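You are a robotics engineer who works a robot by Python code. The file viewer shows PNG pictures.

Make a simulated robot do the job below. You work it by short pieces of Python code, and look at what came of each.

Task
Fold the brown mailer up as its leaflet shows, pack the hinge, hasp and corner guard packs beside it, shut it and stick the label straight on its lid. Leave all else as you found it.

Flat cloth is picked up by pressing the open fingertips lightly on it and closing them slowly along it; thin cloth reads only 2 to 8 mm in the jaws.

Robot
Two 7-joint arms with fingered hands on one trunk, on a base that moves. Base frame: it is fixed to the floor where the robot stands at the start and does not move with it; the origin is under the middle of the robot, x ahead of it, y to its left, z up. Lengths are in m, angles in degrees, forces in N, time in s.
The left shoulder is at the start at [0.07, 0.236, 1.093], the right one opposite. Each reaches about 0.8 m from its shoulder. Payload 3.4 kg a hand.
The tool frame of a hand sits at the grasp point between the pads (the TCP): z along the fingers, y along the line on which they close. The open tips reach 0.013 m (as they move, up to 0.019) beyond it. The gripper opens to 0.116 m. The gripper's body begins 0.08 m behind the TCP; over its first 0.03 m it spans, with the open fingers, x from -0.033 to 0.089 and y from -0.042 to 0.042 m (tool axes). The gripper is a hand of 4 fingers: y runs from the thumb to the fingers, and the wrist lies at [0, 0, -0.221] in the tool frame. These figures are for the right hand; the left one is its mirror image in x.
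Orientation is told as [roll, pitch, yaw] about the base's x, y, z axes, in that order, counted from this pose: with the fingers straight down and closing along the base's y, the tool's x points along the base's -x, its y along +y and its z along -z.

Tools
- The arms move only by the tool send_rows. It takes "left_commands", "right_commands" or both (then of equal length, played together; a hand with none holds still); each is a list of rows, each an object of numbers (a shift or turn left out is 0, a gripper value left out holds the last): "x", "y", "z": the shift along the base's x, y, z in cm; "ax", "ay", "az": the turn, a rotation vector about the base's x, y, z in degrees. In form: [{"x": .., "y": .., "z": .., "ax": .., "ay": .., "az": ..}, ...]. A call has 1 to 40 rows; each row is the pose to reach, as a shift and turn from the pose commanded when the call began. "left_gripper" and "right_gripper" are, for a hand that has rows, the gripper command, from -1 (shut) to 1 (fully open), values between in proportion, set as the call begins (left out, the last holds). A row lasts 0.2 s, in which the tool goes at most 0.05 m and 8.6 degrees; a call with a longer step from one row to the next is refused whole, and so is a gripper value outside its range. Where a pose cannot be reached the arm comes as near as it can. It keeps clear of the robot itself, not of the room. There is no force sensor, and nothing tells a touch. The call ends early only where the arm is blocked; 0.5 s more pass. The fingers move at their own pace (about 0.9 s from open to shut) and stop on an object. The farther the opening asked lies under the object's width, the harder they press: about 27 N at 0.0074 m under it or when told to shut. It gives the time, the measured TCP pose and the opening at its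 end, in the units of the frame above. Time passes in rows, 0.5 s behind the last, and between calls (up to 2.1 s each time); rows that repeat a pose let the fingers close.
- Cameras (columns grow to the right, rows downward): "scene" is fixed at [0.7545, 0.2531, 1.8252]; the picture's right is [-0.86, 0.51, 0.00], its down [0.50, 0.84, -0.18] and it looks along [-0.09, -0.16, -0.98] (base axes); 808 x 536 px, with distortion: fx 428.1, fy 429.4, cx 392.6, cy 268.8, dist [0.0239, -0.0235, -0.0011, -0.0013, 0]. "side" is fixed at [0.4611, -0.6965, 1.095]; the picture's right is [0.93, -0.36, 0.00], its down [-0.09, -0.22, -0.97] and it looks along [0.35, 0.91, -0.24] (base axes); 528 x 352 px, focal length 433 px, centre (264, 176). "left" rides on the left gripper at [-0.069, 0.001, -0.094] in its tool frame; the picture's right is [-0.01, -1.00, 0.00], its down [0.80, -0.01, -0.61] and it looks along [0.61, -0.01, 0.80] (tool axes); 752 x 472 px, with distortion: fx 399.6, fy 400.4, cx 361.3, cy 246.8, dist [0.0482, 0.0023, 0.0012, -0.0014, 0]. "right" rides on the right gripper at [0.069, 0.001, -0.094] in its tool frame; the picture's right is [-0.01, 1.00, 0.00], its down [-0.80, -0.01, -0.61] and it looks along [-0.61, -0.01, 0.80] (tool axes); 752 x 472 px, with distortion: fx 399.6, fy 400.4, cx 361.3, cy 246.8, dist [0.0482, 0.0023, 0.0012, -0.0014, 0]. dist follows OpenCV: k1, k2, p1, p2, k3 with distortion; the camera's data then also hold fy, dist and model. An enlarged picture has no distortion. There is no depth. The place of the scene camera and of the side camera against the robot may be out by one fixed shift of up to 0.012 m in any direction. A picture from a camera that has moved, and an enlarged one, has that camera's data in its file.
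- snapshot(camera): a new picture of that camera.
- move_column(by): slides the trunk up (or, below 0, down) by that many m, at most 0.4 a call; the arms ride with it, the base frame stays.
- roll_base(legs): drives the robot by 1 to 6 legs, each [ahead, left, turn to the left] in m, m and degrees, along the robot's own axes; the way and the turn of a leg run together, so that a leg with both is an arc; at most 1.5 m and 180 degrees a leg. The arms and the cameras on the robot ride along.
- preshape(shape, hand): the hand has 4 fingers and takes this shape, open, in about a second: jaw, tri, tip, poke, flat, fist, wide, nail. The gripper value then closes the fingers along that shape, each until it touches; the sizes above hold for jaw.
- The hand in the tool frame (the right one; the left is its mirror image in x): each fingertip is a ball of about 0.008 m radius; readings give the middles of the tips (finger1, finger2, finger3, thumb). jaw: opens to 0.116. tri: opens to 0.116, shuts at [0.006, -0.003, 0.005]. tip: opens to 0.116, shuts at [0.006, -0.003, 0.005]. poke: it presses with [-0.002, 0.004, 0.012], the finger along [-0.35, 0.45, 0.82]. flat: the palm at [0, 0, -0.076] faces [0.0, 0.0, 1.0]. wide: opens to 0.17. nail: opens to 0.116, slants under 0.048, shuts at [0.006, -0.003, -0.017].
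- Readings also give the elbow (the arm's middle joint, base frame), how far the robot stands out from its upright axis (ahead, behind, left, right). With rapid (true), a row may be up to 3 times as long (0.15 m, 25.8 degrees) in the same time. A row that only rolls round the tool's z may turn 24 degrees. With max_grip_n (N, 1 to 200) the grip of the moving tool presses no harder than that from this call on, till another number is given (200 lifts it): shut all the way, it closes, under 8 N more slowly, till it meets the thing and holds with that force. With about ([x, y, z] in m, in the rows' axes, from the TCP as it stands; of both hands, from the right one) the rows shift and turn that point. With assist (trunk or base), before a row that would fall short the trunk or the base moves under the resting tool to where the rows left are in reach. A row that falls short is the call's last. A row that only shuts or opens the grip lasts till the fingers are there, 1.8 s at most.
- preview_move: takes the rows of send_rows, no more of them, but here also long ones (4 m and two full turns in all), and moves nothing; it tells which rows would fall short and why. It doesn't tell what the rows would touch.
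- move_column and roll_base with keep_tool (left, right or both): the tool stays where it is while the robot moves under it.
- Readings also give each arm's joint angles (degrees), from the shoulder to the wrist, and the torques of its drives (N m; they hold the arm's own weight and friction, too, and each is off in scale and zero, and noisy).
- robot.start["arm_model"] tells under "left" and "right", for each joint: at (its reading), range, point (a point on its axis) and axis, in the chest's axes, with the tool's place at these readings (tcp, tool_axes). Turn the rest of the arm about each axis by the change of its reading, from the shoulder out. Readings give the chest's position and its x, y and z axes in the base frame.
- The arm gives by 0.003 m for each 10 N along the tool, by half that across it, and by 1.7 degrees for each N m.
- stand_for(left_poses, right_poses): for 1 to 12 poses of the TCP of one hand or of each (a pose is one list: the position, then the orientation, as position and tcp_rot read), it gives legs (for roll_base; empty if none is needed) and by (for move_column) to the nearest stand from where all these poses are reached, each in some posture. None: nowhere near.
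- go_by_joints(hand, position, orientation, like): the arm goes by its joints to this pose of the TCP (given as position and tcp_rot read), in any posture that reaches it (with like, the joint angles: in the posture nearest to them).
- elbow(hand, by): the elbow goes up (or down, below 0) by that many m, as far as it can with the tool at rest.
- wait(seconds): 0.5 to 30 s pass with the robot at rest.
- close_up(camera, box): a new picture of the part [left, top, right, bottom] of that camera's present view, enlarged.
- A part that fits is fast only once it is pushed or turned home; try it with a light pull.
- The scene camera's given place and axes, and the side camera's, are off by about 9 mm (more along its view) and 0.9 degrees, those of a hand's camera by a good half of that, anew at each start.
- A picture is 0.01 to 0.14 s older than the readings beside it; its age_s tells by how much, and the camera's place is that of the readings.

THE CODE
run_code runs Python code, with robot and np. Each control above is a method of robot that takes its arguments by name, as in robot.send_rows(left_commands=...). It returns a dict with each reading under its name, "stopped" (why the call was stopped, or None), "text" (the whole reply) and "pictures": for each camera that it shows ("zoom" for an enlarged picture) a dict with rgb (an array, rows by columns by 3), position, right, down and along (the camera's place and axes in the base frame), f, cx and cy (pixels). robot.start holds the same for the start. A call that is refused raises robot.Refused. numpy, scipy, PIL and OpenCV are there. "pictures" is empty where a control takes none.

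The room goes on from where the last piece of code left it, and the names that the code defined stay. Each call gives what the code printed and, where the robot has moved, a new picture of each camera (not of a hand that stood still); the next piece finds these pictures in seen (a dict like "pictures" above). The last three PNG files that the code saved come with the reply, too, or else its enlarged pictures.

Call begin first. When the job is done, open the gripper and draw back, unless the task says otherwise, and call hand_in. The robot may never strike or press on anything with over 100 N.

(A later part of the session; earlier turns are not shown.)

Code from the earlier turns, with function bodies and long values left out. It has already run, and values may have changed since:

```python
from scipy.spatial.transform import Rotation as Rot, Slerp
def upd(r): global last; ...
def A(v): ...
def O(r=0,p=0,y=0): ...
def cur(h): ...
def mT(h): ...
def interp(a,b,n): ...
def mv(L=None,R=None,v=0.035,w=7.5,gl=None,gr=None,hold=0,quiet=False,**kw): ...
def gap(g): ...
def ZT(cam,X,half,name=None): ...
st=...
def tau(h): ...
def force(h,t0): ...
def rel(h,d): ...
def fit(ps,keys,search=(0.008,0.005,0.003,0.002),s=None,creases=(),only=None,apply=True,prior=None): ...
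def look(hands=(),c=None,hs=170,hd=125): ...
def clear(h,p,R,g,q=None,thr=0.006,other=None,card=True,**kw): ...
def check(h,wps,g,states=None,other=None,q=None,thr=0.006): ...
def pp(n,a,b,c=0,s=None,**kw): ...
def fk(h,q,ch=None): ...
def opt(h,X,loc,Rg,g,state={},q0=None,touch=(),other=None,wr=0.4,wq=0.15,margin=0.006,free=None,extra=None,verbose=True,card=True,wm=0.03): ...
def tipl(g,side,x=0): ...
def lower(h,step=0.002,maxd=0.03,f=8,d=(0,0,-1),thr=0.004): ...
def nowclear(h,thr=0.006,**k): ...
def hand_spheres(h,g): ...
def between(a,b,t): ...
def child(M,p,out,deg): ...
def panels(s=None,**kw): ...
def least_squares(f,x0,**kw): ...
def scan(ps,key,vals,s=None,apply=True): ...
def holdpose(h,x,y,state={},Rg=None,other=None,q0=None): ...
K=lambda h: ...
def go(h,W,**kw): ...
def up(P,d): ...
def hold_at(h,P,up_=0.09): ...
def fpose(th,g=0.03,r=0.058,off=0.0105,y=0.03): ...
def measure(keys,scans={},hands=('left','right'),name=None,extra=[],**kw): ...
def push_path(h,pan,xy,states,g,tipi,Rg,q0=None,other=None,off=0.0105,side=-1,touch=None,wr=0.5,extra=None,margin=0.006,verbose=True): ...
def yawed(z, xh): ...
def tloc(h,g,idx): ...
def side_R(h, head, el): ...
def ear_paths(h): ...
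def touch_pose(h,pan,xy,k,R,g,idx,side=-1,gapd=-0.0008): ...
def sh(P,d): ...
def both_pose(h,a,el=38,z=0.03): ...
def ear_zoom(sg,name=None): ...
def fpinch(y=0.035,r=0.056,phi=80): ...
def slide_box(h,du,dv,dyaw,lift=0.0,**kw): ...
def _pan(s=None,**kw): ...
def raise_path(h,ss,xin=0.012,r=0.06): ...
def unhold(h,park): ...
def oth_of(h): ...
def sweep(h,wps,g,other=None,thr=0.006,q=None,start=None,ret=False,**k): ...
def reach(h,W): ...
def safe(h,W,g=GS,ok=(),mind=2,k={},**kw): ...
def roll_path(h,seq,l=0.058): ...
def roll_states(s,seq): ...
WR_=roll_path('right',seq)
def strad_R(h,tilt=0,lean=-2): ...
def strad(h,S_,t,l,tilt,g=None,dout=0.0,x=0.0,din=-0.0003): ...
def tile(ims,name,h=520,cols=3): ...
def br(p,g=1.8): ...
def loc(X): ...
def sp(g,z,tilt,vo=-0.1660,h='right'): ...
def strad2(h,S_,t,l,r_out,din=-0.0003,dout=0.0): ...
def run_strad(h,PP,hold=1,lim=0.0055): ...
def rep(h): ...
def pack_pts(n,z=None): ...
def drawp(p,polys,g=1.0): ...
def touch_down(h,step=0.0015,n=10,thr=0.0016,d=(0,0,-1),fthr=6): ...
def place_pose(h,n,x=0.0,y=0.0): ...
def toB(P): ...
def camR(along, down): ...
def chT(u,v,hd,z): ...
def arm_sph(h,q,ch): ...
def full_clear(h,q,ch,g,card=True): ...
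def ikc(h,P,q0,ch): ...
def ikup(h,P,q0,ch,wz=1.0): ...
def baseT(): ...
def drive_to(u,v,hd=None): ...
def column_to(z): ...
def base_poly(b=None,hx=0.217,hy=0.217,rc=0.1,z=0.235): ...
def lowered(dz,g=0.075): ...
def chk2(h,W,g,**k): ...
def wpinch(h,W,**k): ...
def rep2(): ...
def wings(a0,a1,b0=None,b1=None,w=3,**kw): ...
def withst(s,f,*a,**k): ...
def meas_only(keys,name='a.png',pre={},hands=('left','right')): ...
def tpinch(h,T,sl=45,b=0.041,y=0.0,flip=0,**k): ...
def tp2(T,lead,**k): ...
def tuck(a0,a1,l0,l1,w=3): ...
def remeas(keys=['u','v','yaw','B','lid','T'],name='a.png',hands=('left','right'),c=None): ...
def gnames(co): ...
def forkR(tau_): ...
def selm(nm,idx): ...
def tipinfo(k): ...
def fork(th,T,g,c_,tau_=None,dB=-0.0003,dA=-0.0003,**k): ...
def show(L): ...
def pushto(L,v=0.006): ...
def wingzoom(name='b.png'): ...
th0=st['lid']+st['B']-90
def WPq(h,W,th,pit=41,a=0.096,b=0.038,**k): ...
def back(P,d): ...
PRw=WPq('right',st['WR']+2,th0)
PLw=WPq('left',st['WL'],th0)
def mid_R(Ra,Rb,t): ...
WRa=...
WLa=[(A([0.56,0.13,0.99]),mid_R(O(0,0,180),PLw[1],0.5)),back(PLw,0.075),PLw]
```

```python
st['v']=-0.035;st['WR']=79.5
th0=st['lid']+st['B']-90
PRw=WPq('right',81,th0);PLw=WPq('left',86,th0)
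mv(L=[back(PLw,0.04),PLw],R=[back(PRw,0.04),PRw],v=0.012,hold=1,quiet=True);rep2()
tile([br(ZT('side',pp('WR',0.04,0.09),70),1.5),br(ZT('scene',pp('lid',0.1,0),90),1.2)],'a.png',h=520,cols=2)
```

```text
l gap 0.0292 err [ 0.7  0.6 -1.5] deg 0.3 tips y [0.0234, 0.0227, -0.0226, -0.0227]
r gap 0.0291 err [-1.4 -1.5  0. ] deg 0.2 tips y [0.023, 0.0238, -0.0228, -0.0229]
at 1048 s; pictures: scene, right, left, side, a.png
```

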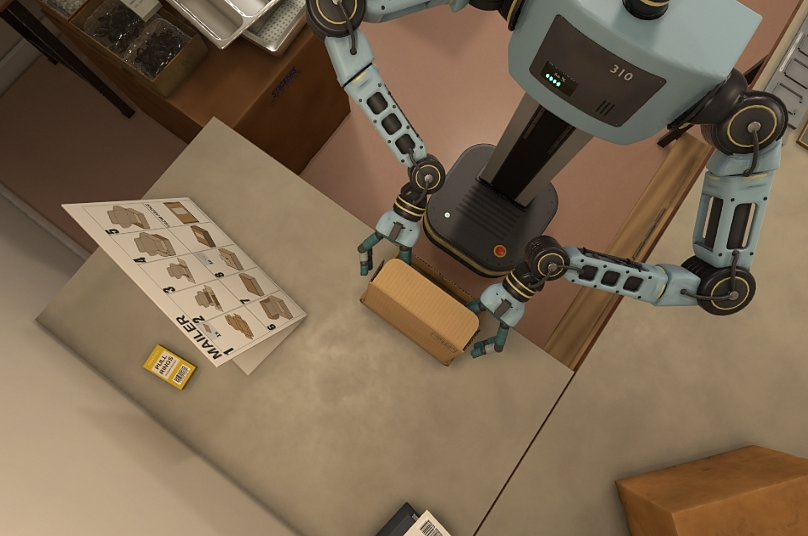

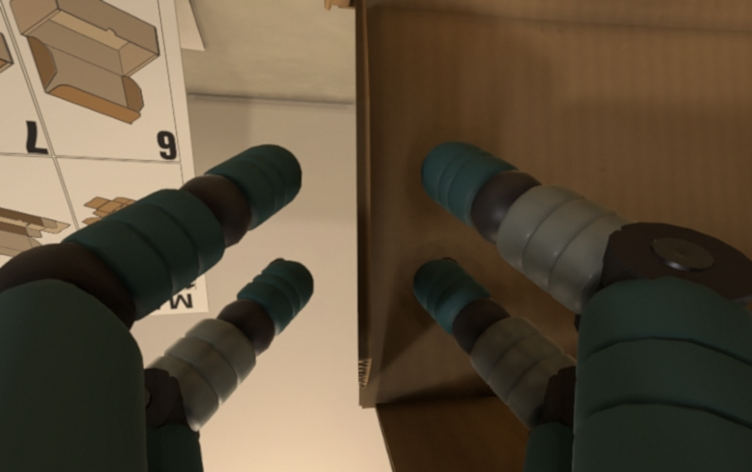

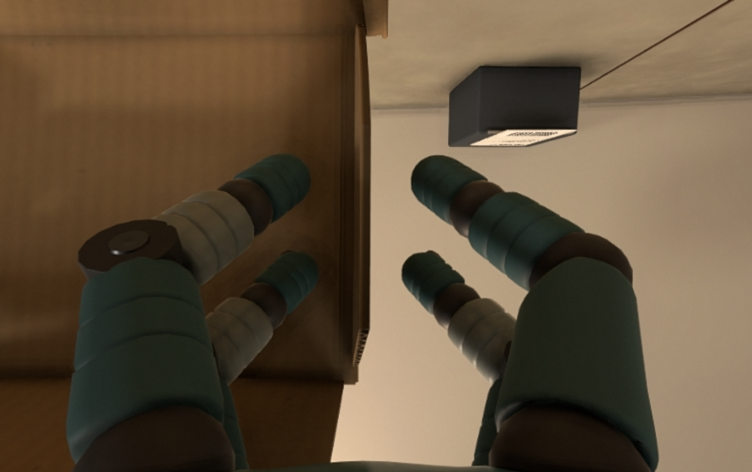

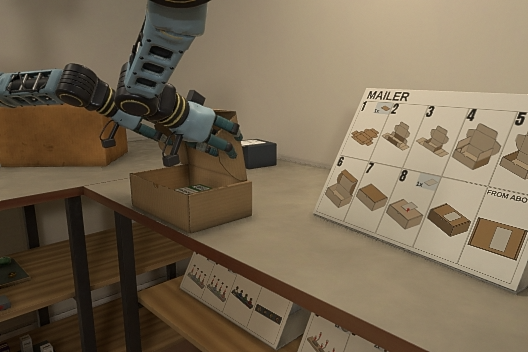

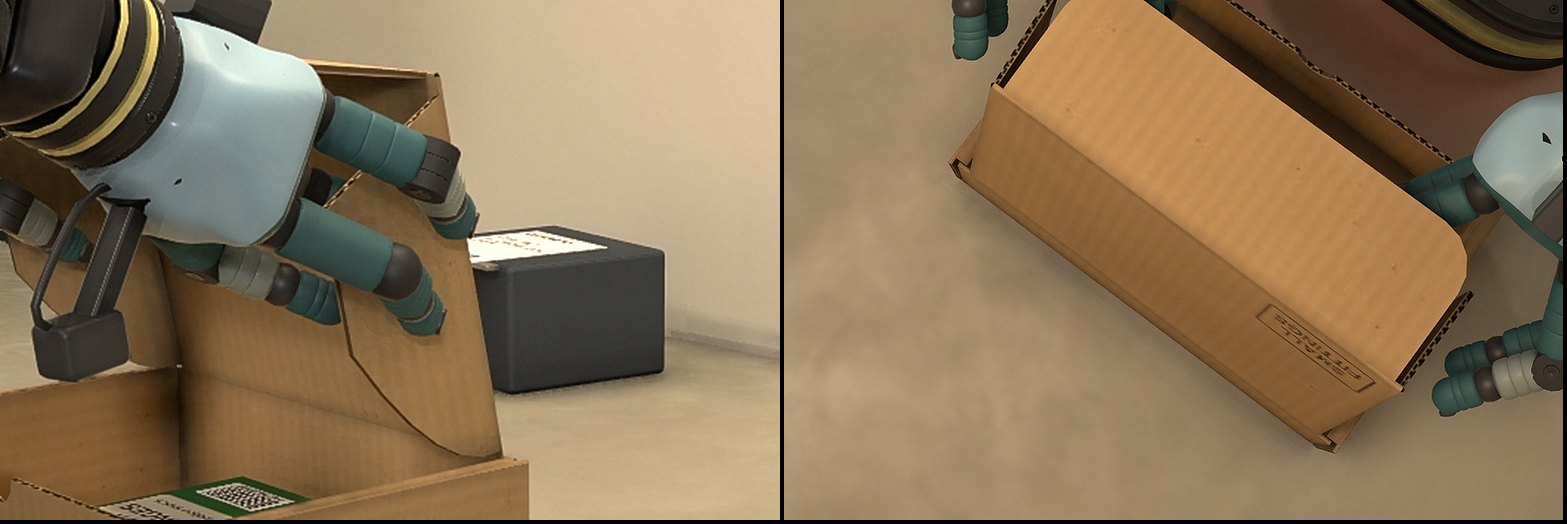

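```python
mv(gl=-1,gr=-1,hold=3,quiet=True,max_grip_n=14);rep2()
tL,tR=tau('left'),tau('right')
mv(L=[WPq('left',92,th0)],R=[WPq('right',94,th0)],v=0.005,w=2.5,hold=1,quiet=True);rep2()
def pull(ths,WLv=92,WRv=94):
    mv(L=[WPq('left',WLv,t) for t in ths],R=[WPq('right',WRv,t) for t in ths],v=0.005,w=2,hold=1,quiet=True)
    st.update(WL=WLv,WR=WRv,lid=ths[-1]+90-st['B']);rep2();print('F',force('left',tL).round(1),force('right',tR).round(1))
pull([15,20,25])
wingzoom()
```

```text
l gap 0.0003 err [ 1.1  0.5 -1.9] deg 0.4 tips y [0.0063, 0.0071, -0.0075, -0.0067]
r gap 0.0 err [ 0.2 -1.   0.2] deg 0.1 tips y [0.0061, 0.0065, -0.0062, -0.0069]
l gap 0.0003 err [0.5 0.1 0.3] deg 0.2 tips y [0.0063, 0.0071, -0.0075, -0.0067]
r gap 0.0 err [ 0.6 -2.5  0.1] deg 0.2 tips y [0.0061, 0.0068, -0.0062, -0.0069]
l gap 0.0002 err [-0.1  1.   0.4] deg 0.3 tips y [0.0063, 0.0071, -0.0075, -0.0067]
r gap 0.0 err [-1.2 -2.5  1.6] deg 0.4 tips y [0.0061, 0.0068, -0.0062, -0.0069]
F [3.4 0.1 0.1] [ 3.4  0.6 -0.4]
at 1054 s; pictures: scene, right, left, side, b.png
```

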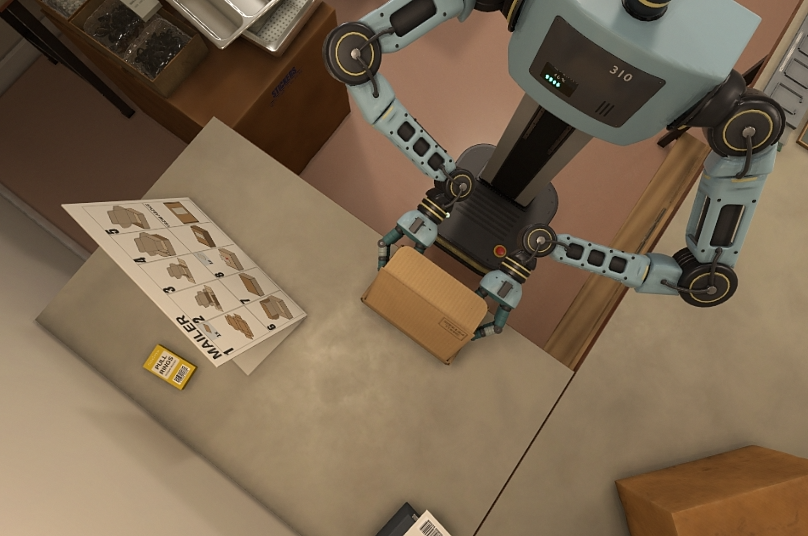

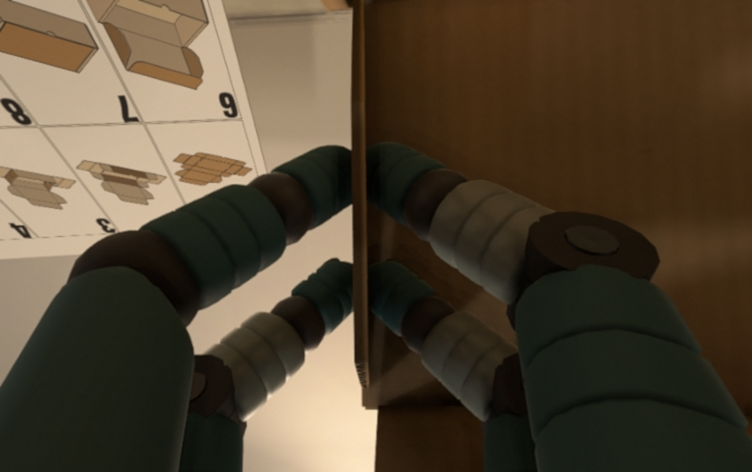

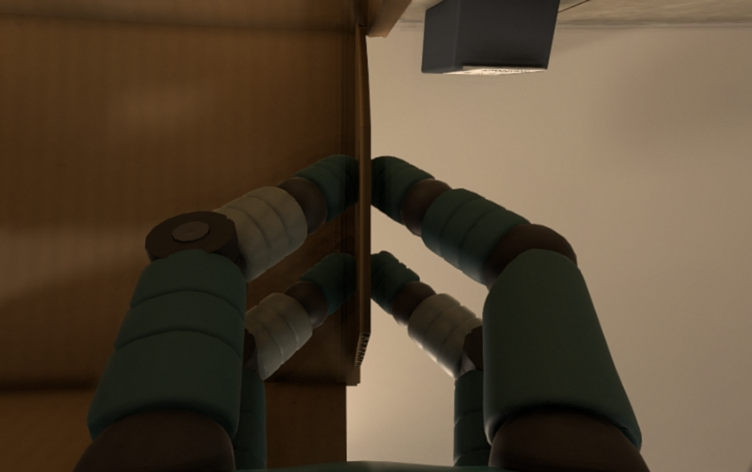

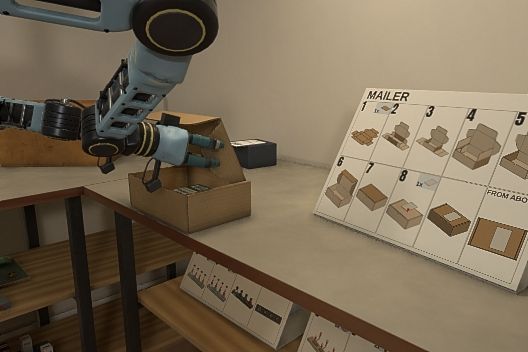

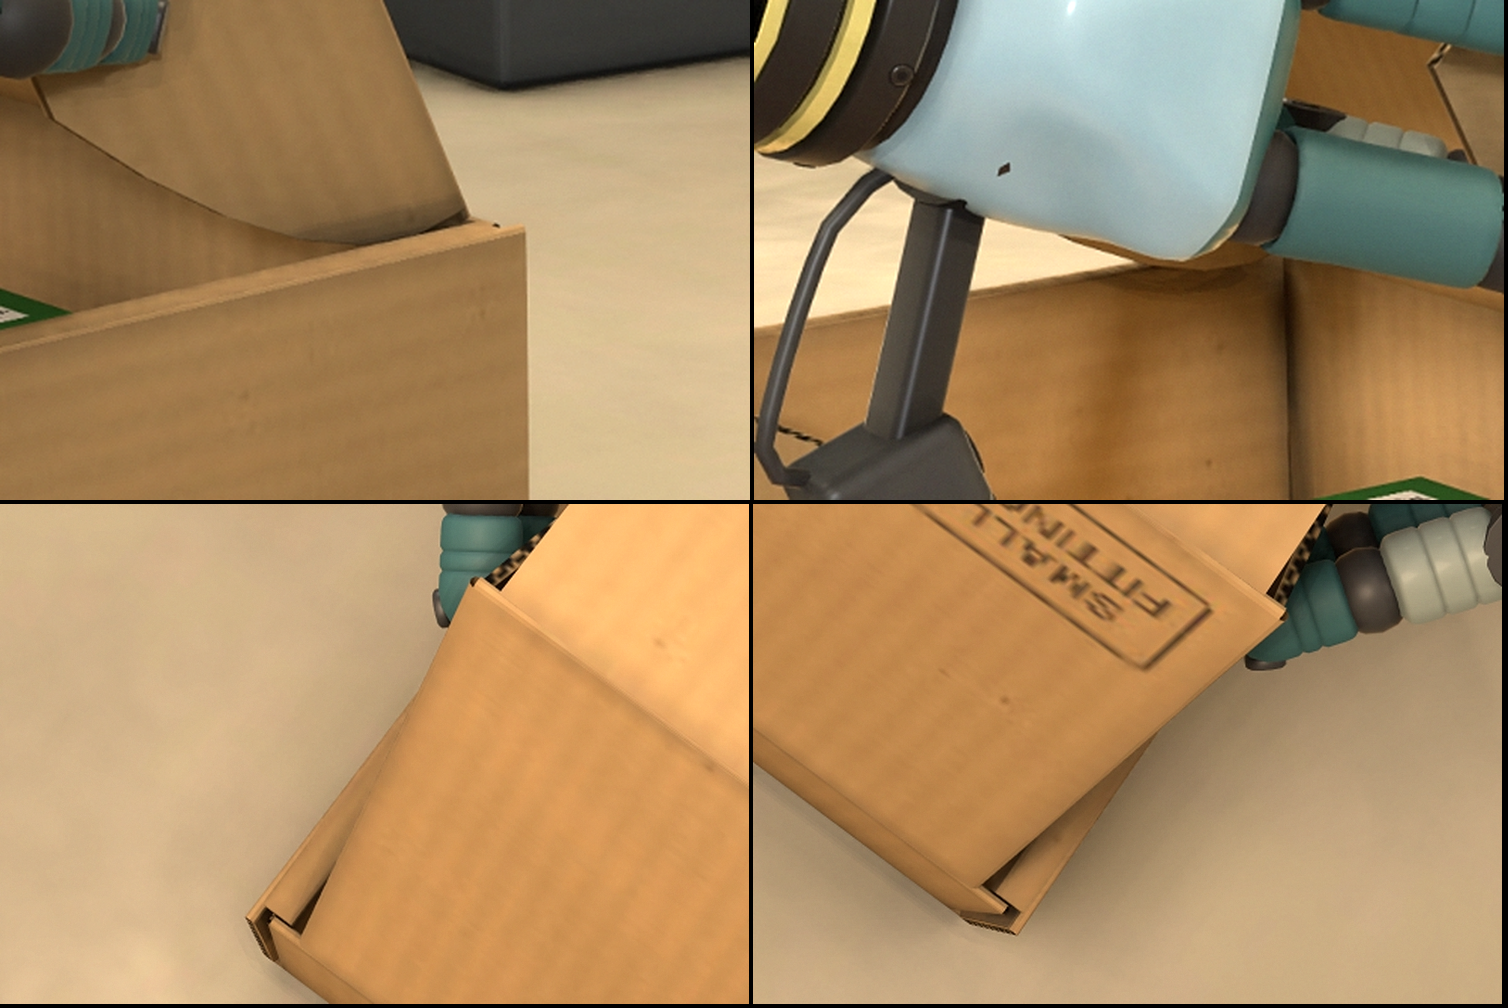

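```python
pull([30,34])
stP=dict(st)
ps=look((),hs=190)
s_=fit(ps,['u','v','yaw','B','lid','T','pitch','z'],apply=False)
wingzoom()
```

```text
l gap 0.0003 err [ 0.7  0.5 -0.1] deg 0.3 tips y [0.0063, 0.0071, -0.0075, -0.0067]
r gap 0.0 err [ 0.4 -1.8  0.2] deg 0.4 tips y [0.0061, 0.0068, -0.0062, -0.0069]
F [ 8.2 -1.2 -1.2] [ 6.  1. -0.]
fit {'u': 0.6643, 'v': -0.0353, 'yaw': -0.5, 'B': 90.4, 'lid': 33.7, 'T': 74.6, 'pitch': -0.2, 'z': 0.7981} med mm 0.30 {'BL': 2, 'BR': 5, 'SL': 28, 'IL': 1, 'SR': 48, 'IR': 3, 'WL': 2, 'WR': 22, 'T': 73, 'F': 37, 'FR': 3, 'FL': 4}
at 1056 s; pictures: scene, right, left, side, b.png
```

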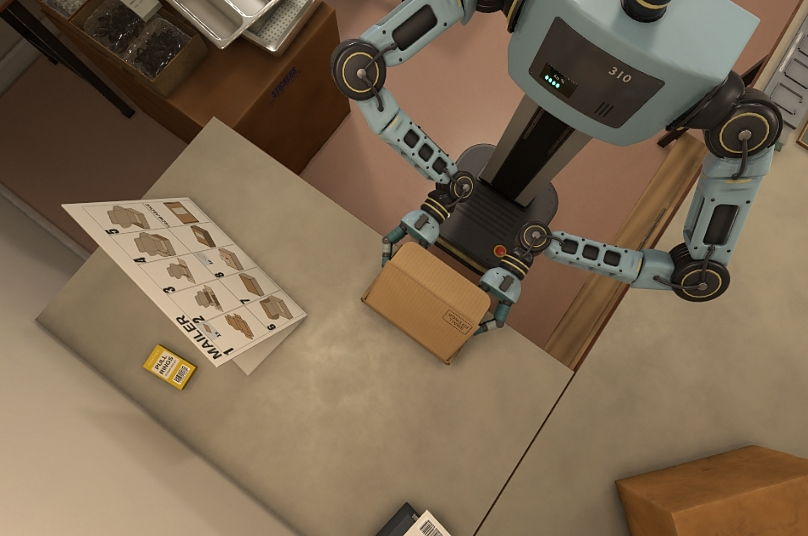

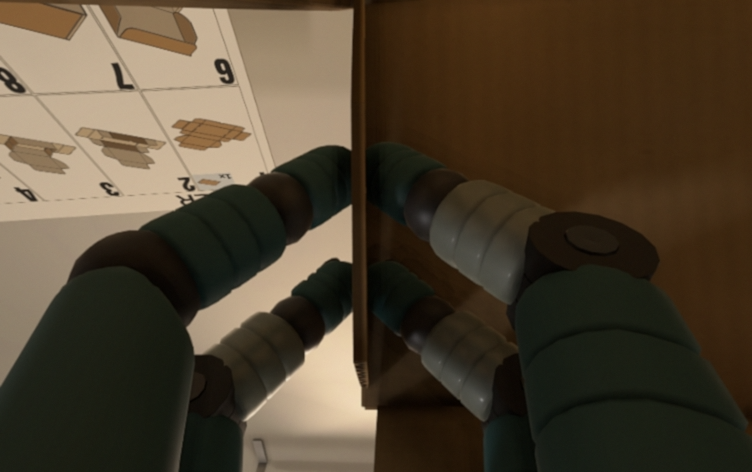

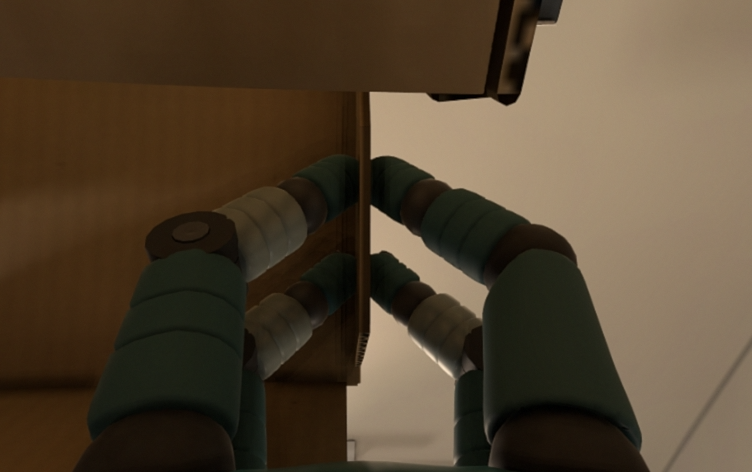

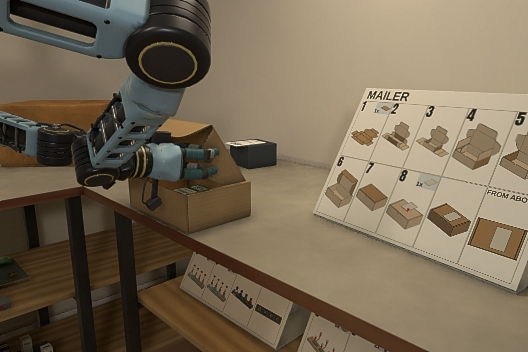

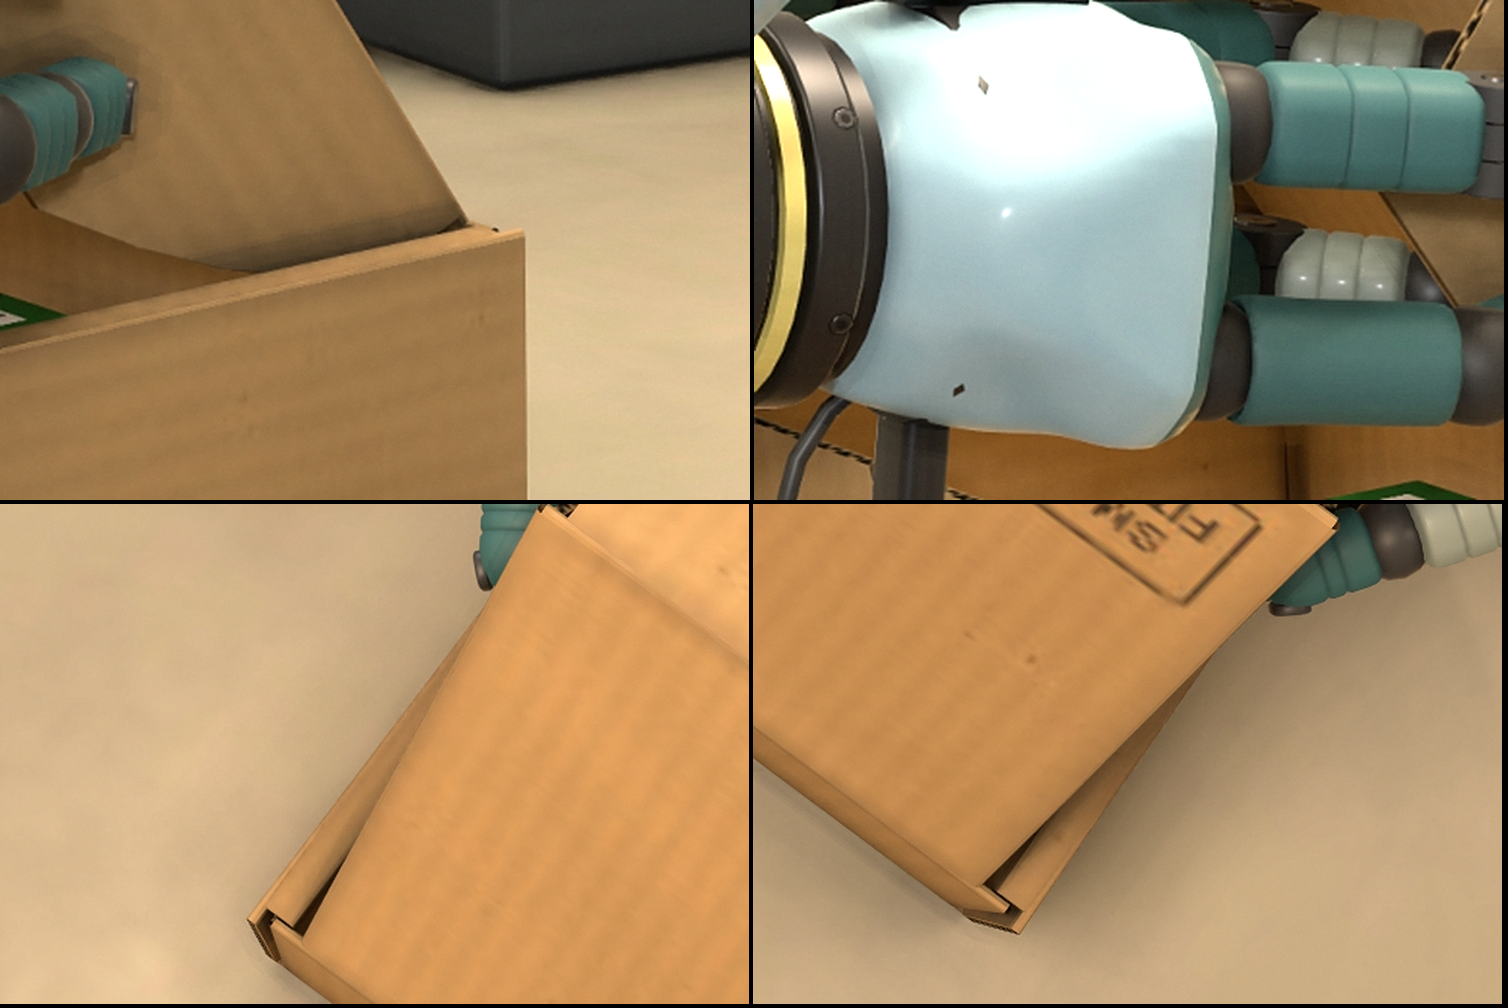

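```python
for h,n,Wv in (('left','WL',92),('right','WR',94)):
    for t in (40,42,43): print(h,t,clear(h,*WPq(h,Wv,t),0.003,None,0.015,lid=t+90-st['B']))
pull([38,42])
tile([br(ZT('side',pp('F',0.074,0.1),55),1.6),br(ZT('scene',pp('lid',0.1,0),90),1.2)],'a.png',h=520,cols=2)
```

```text
left 40 ['nail1-lid:14', 'tip0-WL:-1', 'prox1-T:5']
left 42 ['prox0-F:13', 'mid3-SL:14', 'mid3-RL:13', 'tip3-IL:15', 'nail1-lid:14', 'tip3-WL:-1', 'prox1-T:5']
left 43 ['prox0-F:11', 'mid3-SL:12', 'mid3-RL:11', 'tip3-IL:13', 'nail1-lid:14', 'tip3-WL:-1', 'prox1-T:5']
right 40 ['nail1-lid:14', 'tip3-WR:-1', 'prox1-T:5']
right 42 ['prox0-F:14', 'mid3-SR:14', 'mid3-RR:13', 'mid3-IR:14', 'nail1-lid:14', 'tip3-WR:-1', 'prox1-T:5']
right 43 ['prox0-F:12', 'mid3-SR:12', 'mid3-RR:11', 'mid3-IR:13', 'nail1-lid:14', 'tip1-WR:-1', 'prox1-T:5']
l gap 0.0003 err [ 0.   0.8 -0.4] deg 0.2 tips y [0.0063, 0.0071, -0.0075, -0.0067]
r gap 0.0 err [ 0.3 -0.4  1.8] deg 0.3 tips y [0.0061, 0.0068, -0.0062, -0.0069]
F [ 9.7 -1.2  0.3] [5.3 0.7 0.1]
at 1057 s; pictures: scene, right, left, side, a.png
```

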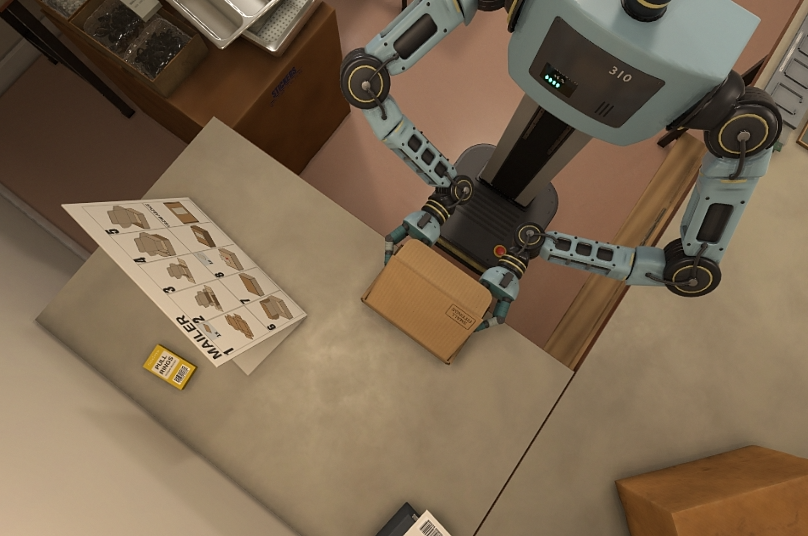

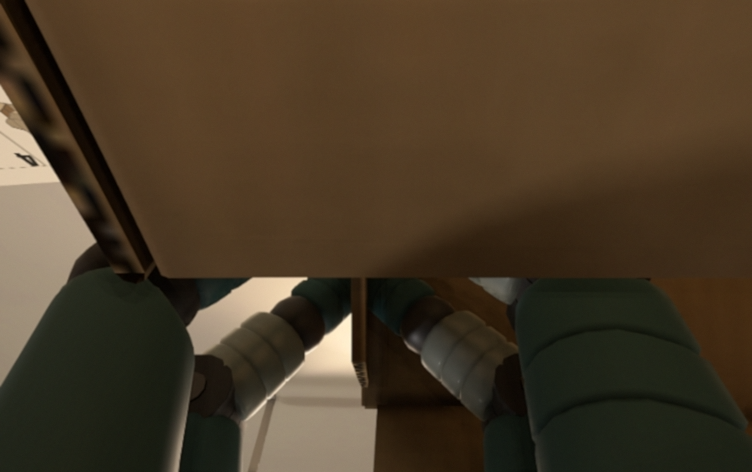

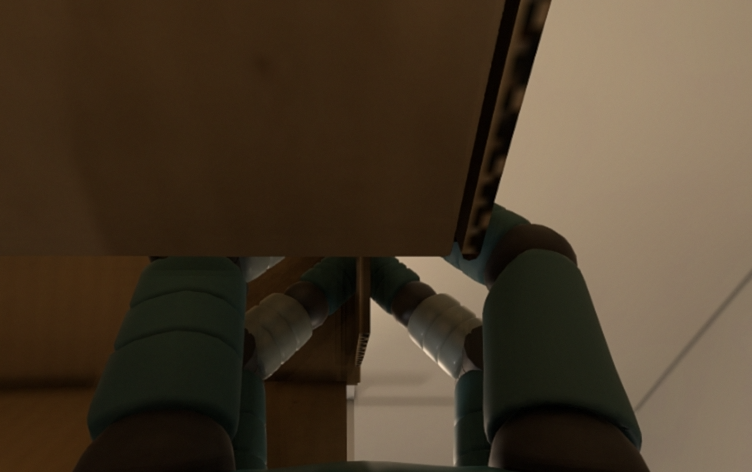

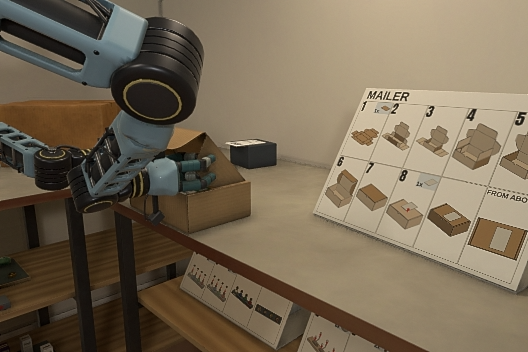

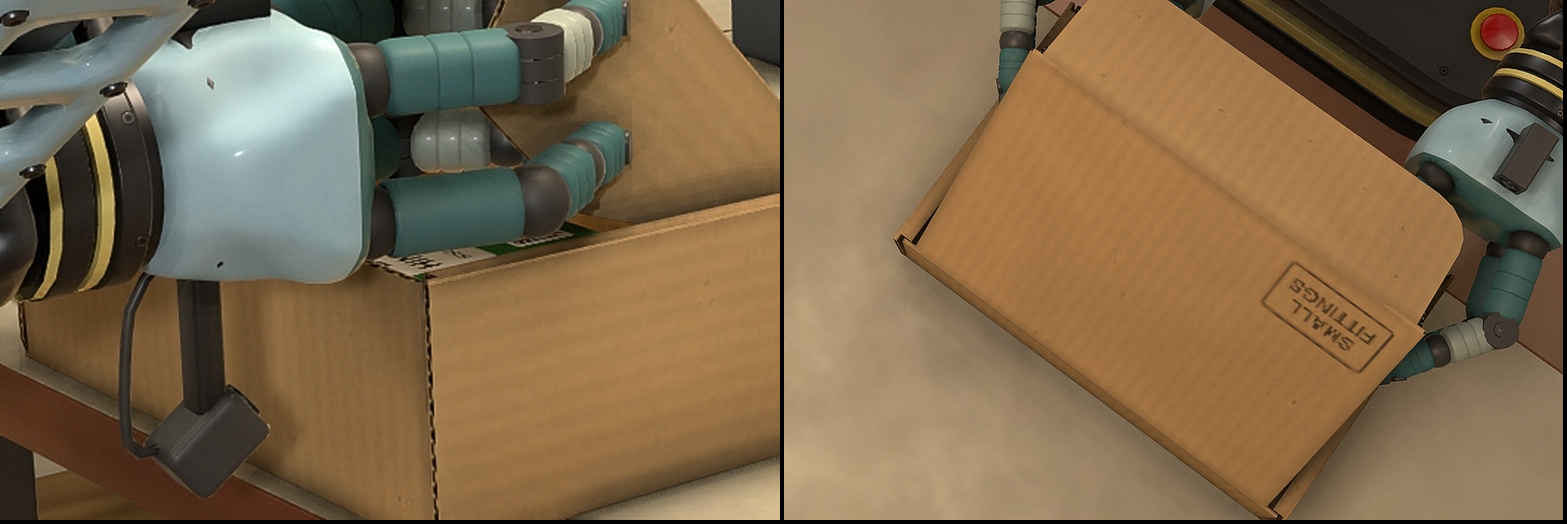

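```python
upd(robot.wait(seconds=30));upd(robot.wait(seconds=20))
pull([38,34],90,91)
mv(gl=gap(0.022),gr=gap(0.022),hold=6,quiet=True)
remeas(['u','v','yaw','B','lid','T'],hands=())
wingzoom()
```

```text
l gap 0.0001 err [-0.7 -0.5 -1.3] deg 0.2 tips y [0.0055, 0.006, -0.0075, -0.008]
r gap 0.0 err [-0.3 -0.9  0. ] deg 0.1 tips y [0.0061, 0.0068, -0.0062, -0.0073]
F [6.1 0.  0.4] [ 4.1  0.1 -3.3]
fit {'u': 0.6645, 'v': -0.035, 'yaw': -0.3, 'B': 90.1, 'lid': 30.8, 'T': 73.5} med mm 0.37 {'BL': 3, 'BR': 7, 'SL': 40, 'IL': 3, 'SR': 52, 'IR': 3, 'WL': 2, 'WR': 34, 'T': 91, 'F': 53, 'FR': 3, 'FL': 8}
at 1112 s; pictures: scene, right, left, side, a.png, b.png
```

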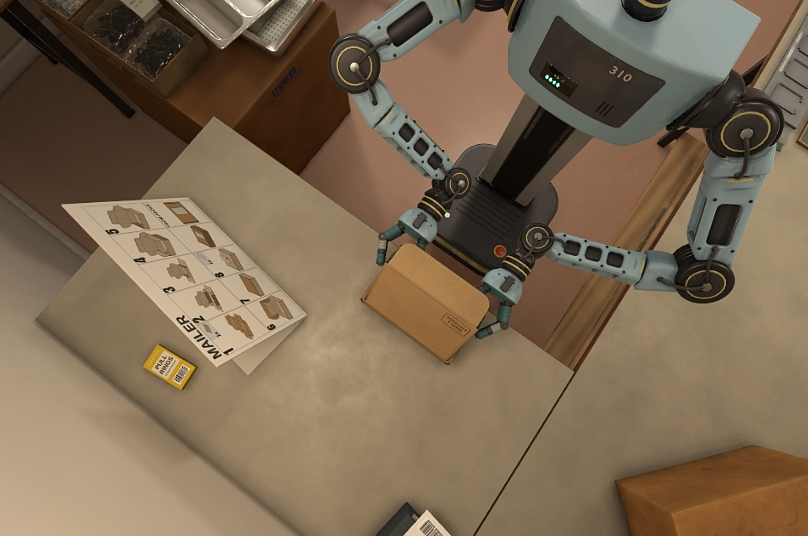

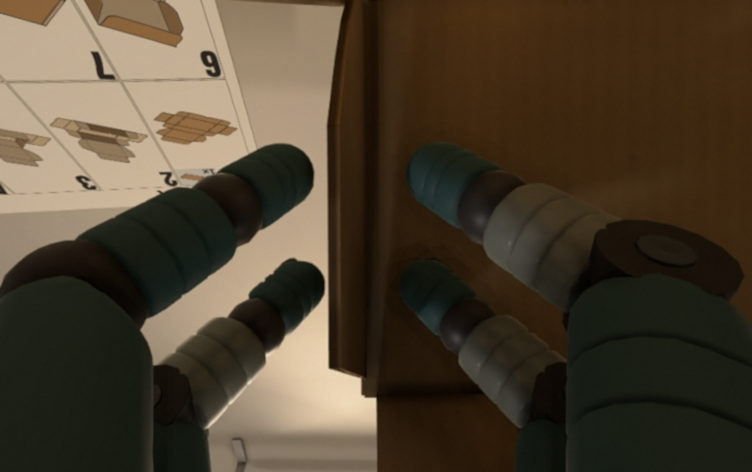

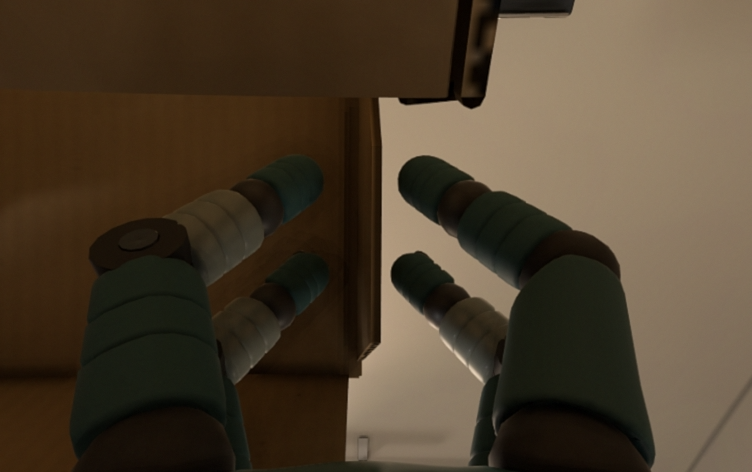

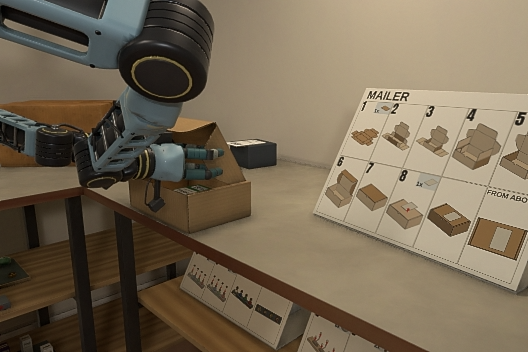

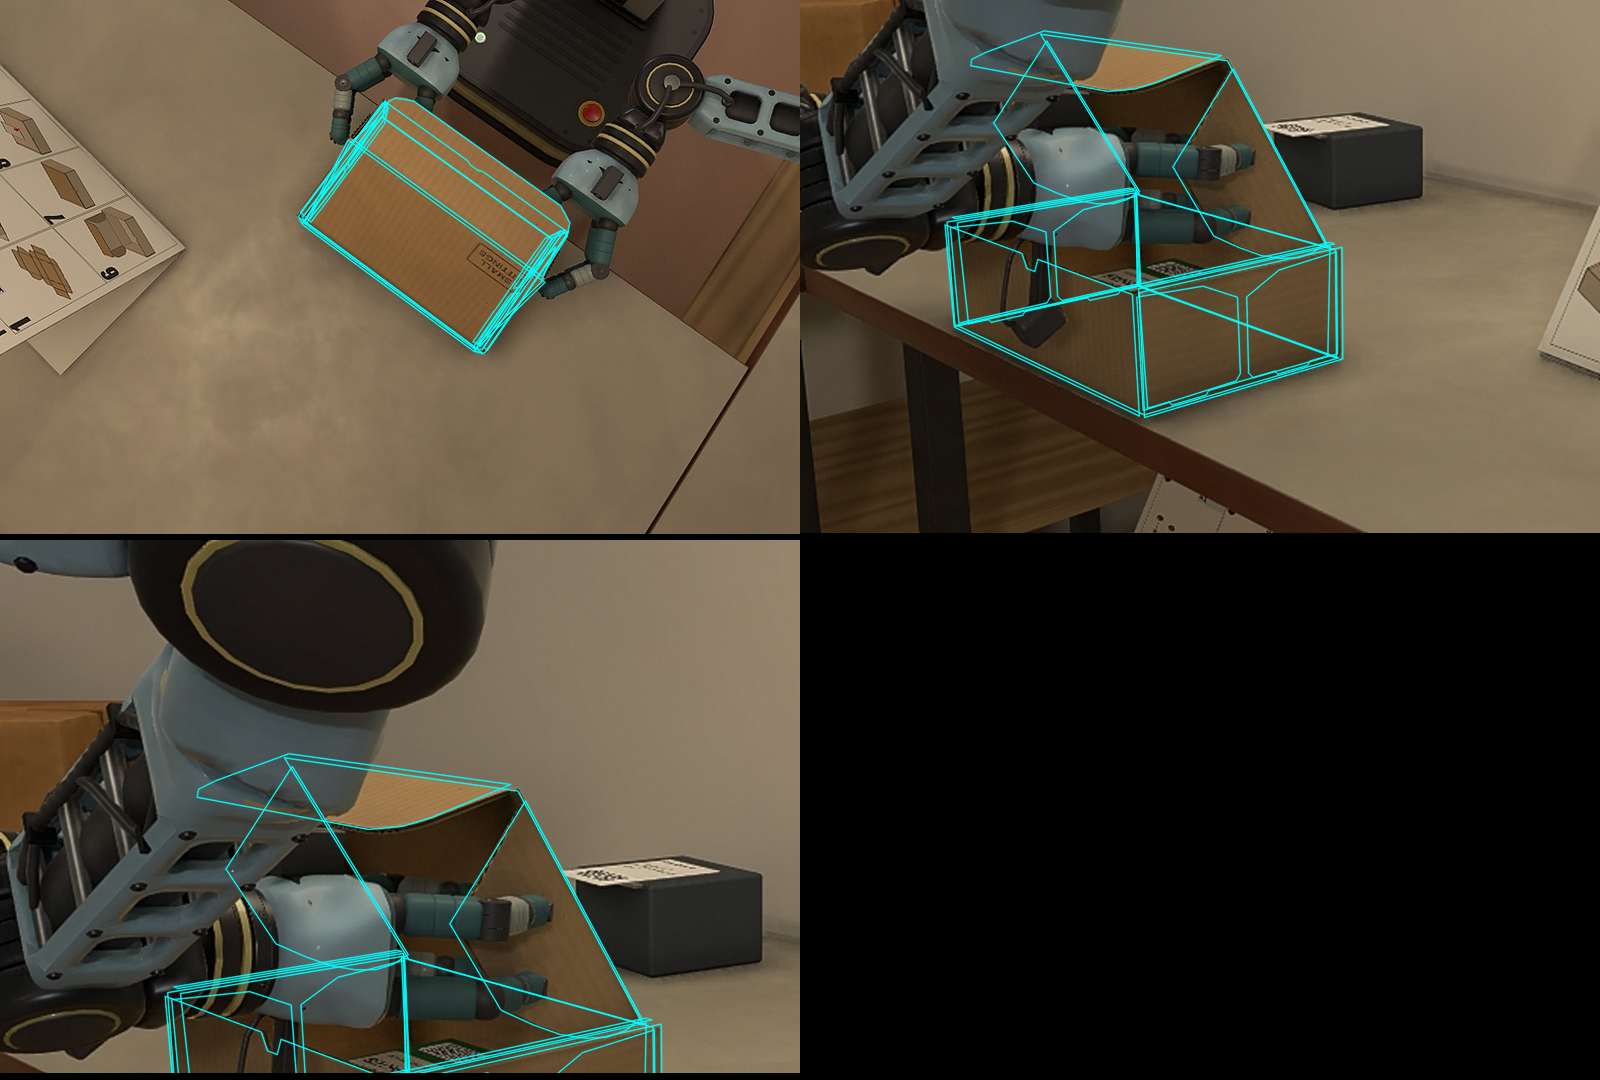

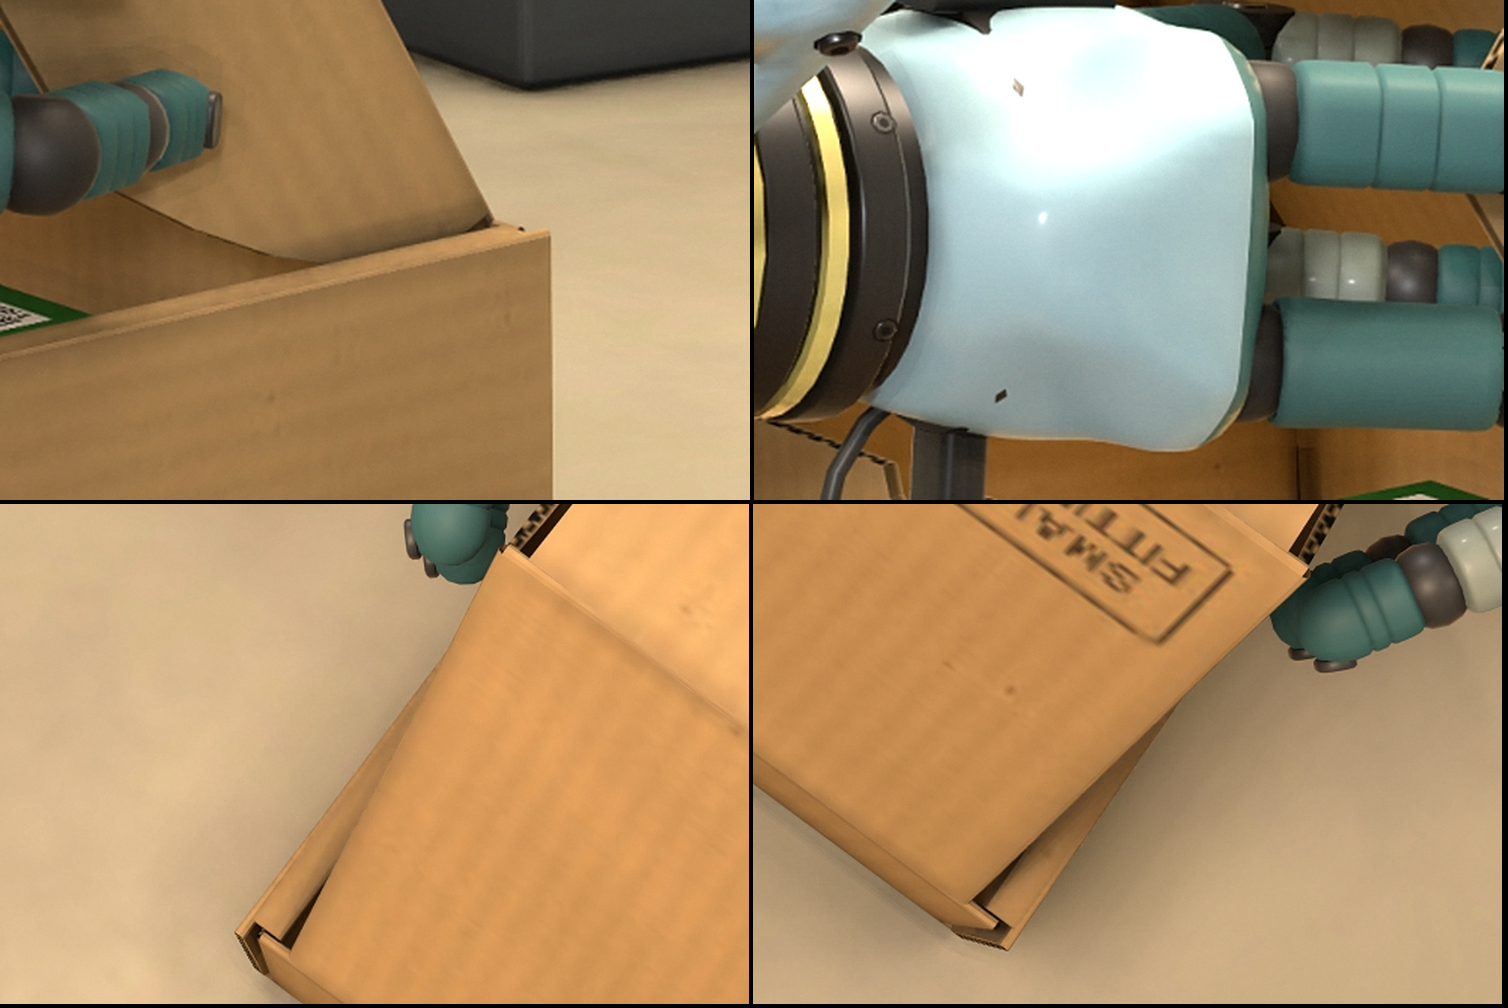

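```python
st.update(WR=83,WL=86)
WR_=[rel('right',(0,-0.004,0))];WR_+=[back(WR_[0],0.04),sh(back(WR_[0],0.09),(0,-0.005,0))]
WL2=[rel('left',(0,0.002,0))];WL2+=[back(WL2[0],0.04),sh(back(WL2[0],0.09),(0,0.005,0))]
check('right',WR_,0.022);check('left',WL2,0.022)
print(reach('right',WR_),reach('left',WL2))
mv(L=WL2,R=WR_,v=0.012,quiet=True)
remeas(['u','v','yaw','B','lid','T','WL','WR'])
```

```text
Traceback (most recent call last):
  File "code185", line 2, in <module>
    WR_=[rel('right',(0,-0.004,0))];WR_+=[back(WR_[0],0.04),sh(back(WR_[0],0.09),(0,-0.005,0))]
                                          ~~~~^^^^^^^^^^^^^
  File "code177", line 4, in back
    def back(P,d): return (P[0]-P[1][:,2]*d,P[1])
                                ~~~~^^^^^
TypeError: 'NoneType' object is not subscriptable
at 1112 s; pictures: none, as the robot has not moved
```

```python
WR_=[sh(cur('right'),(0,-0.004,0))];WR_+=[back(WR_[0],0.04),sh(back(WR_[0],0.09),(0,-0.005,0))]
WL2=[sh(cur('left'),(0,0.002,0))];WL2+=[back(WL2[0],0.04),sh(back(WL2[0],0.09),(0,0.005,0))]
check('right',WR_,0.022);check('left',WL2,0.022)
assert reach('right',WR_) and reach('left',WL2)
mv(L=WL2,R=WR_,v=0.012,quiet=True)
remeas(['u','v','yaw','B','lid','T','WL','WR'])
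```

```text
0 [ 0.65  -0.147  0.931] d 0.376 [  74   32 -122  111  -24  -89   32]  ['tip3-WR:5']
1 [ 0.61  -0.146  0.936] d 0.348 [  73   33 -124  118  -26  -96   30]  []
2 [ 0.561 -0.15   0.942] d 0.315 [  71   34 -127  126  -30 -104   28]  []
0 [0.652 0.076 0.931] d 0.378 [ 39  39 -83 110 -42 -71   9]  []
1 [0.613 0.077 0.936] d 0.348 [ 36  42 -85 118 -45 -76   8]  []
2 [0.563 0.082 0.942] d 0.314 [ 32  46 -88 126 -50 -82   7]  []
fit {'u': 0.6646, 'v': -0.0352, 'yaw': -0.4, 'B': 90.5, 'lid': 30.4, 'T': 74.3, 'WL': 87.7, 'WR': 85.1} med mm 0.31 {'BR': 7, 'SL': 38, 'IL': 11, 'SR': 52, 'IR': 3, 'WL': 14, 'T': 85, 'F': 29, 'FR': 3, 'BL': 5, 'WR': 65}
at 1114 s; pictures: scene, right, left, side, a.png
```

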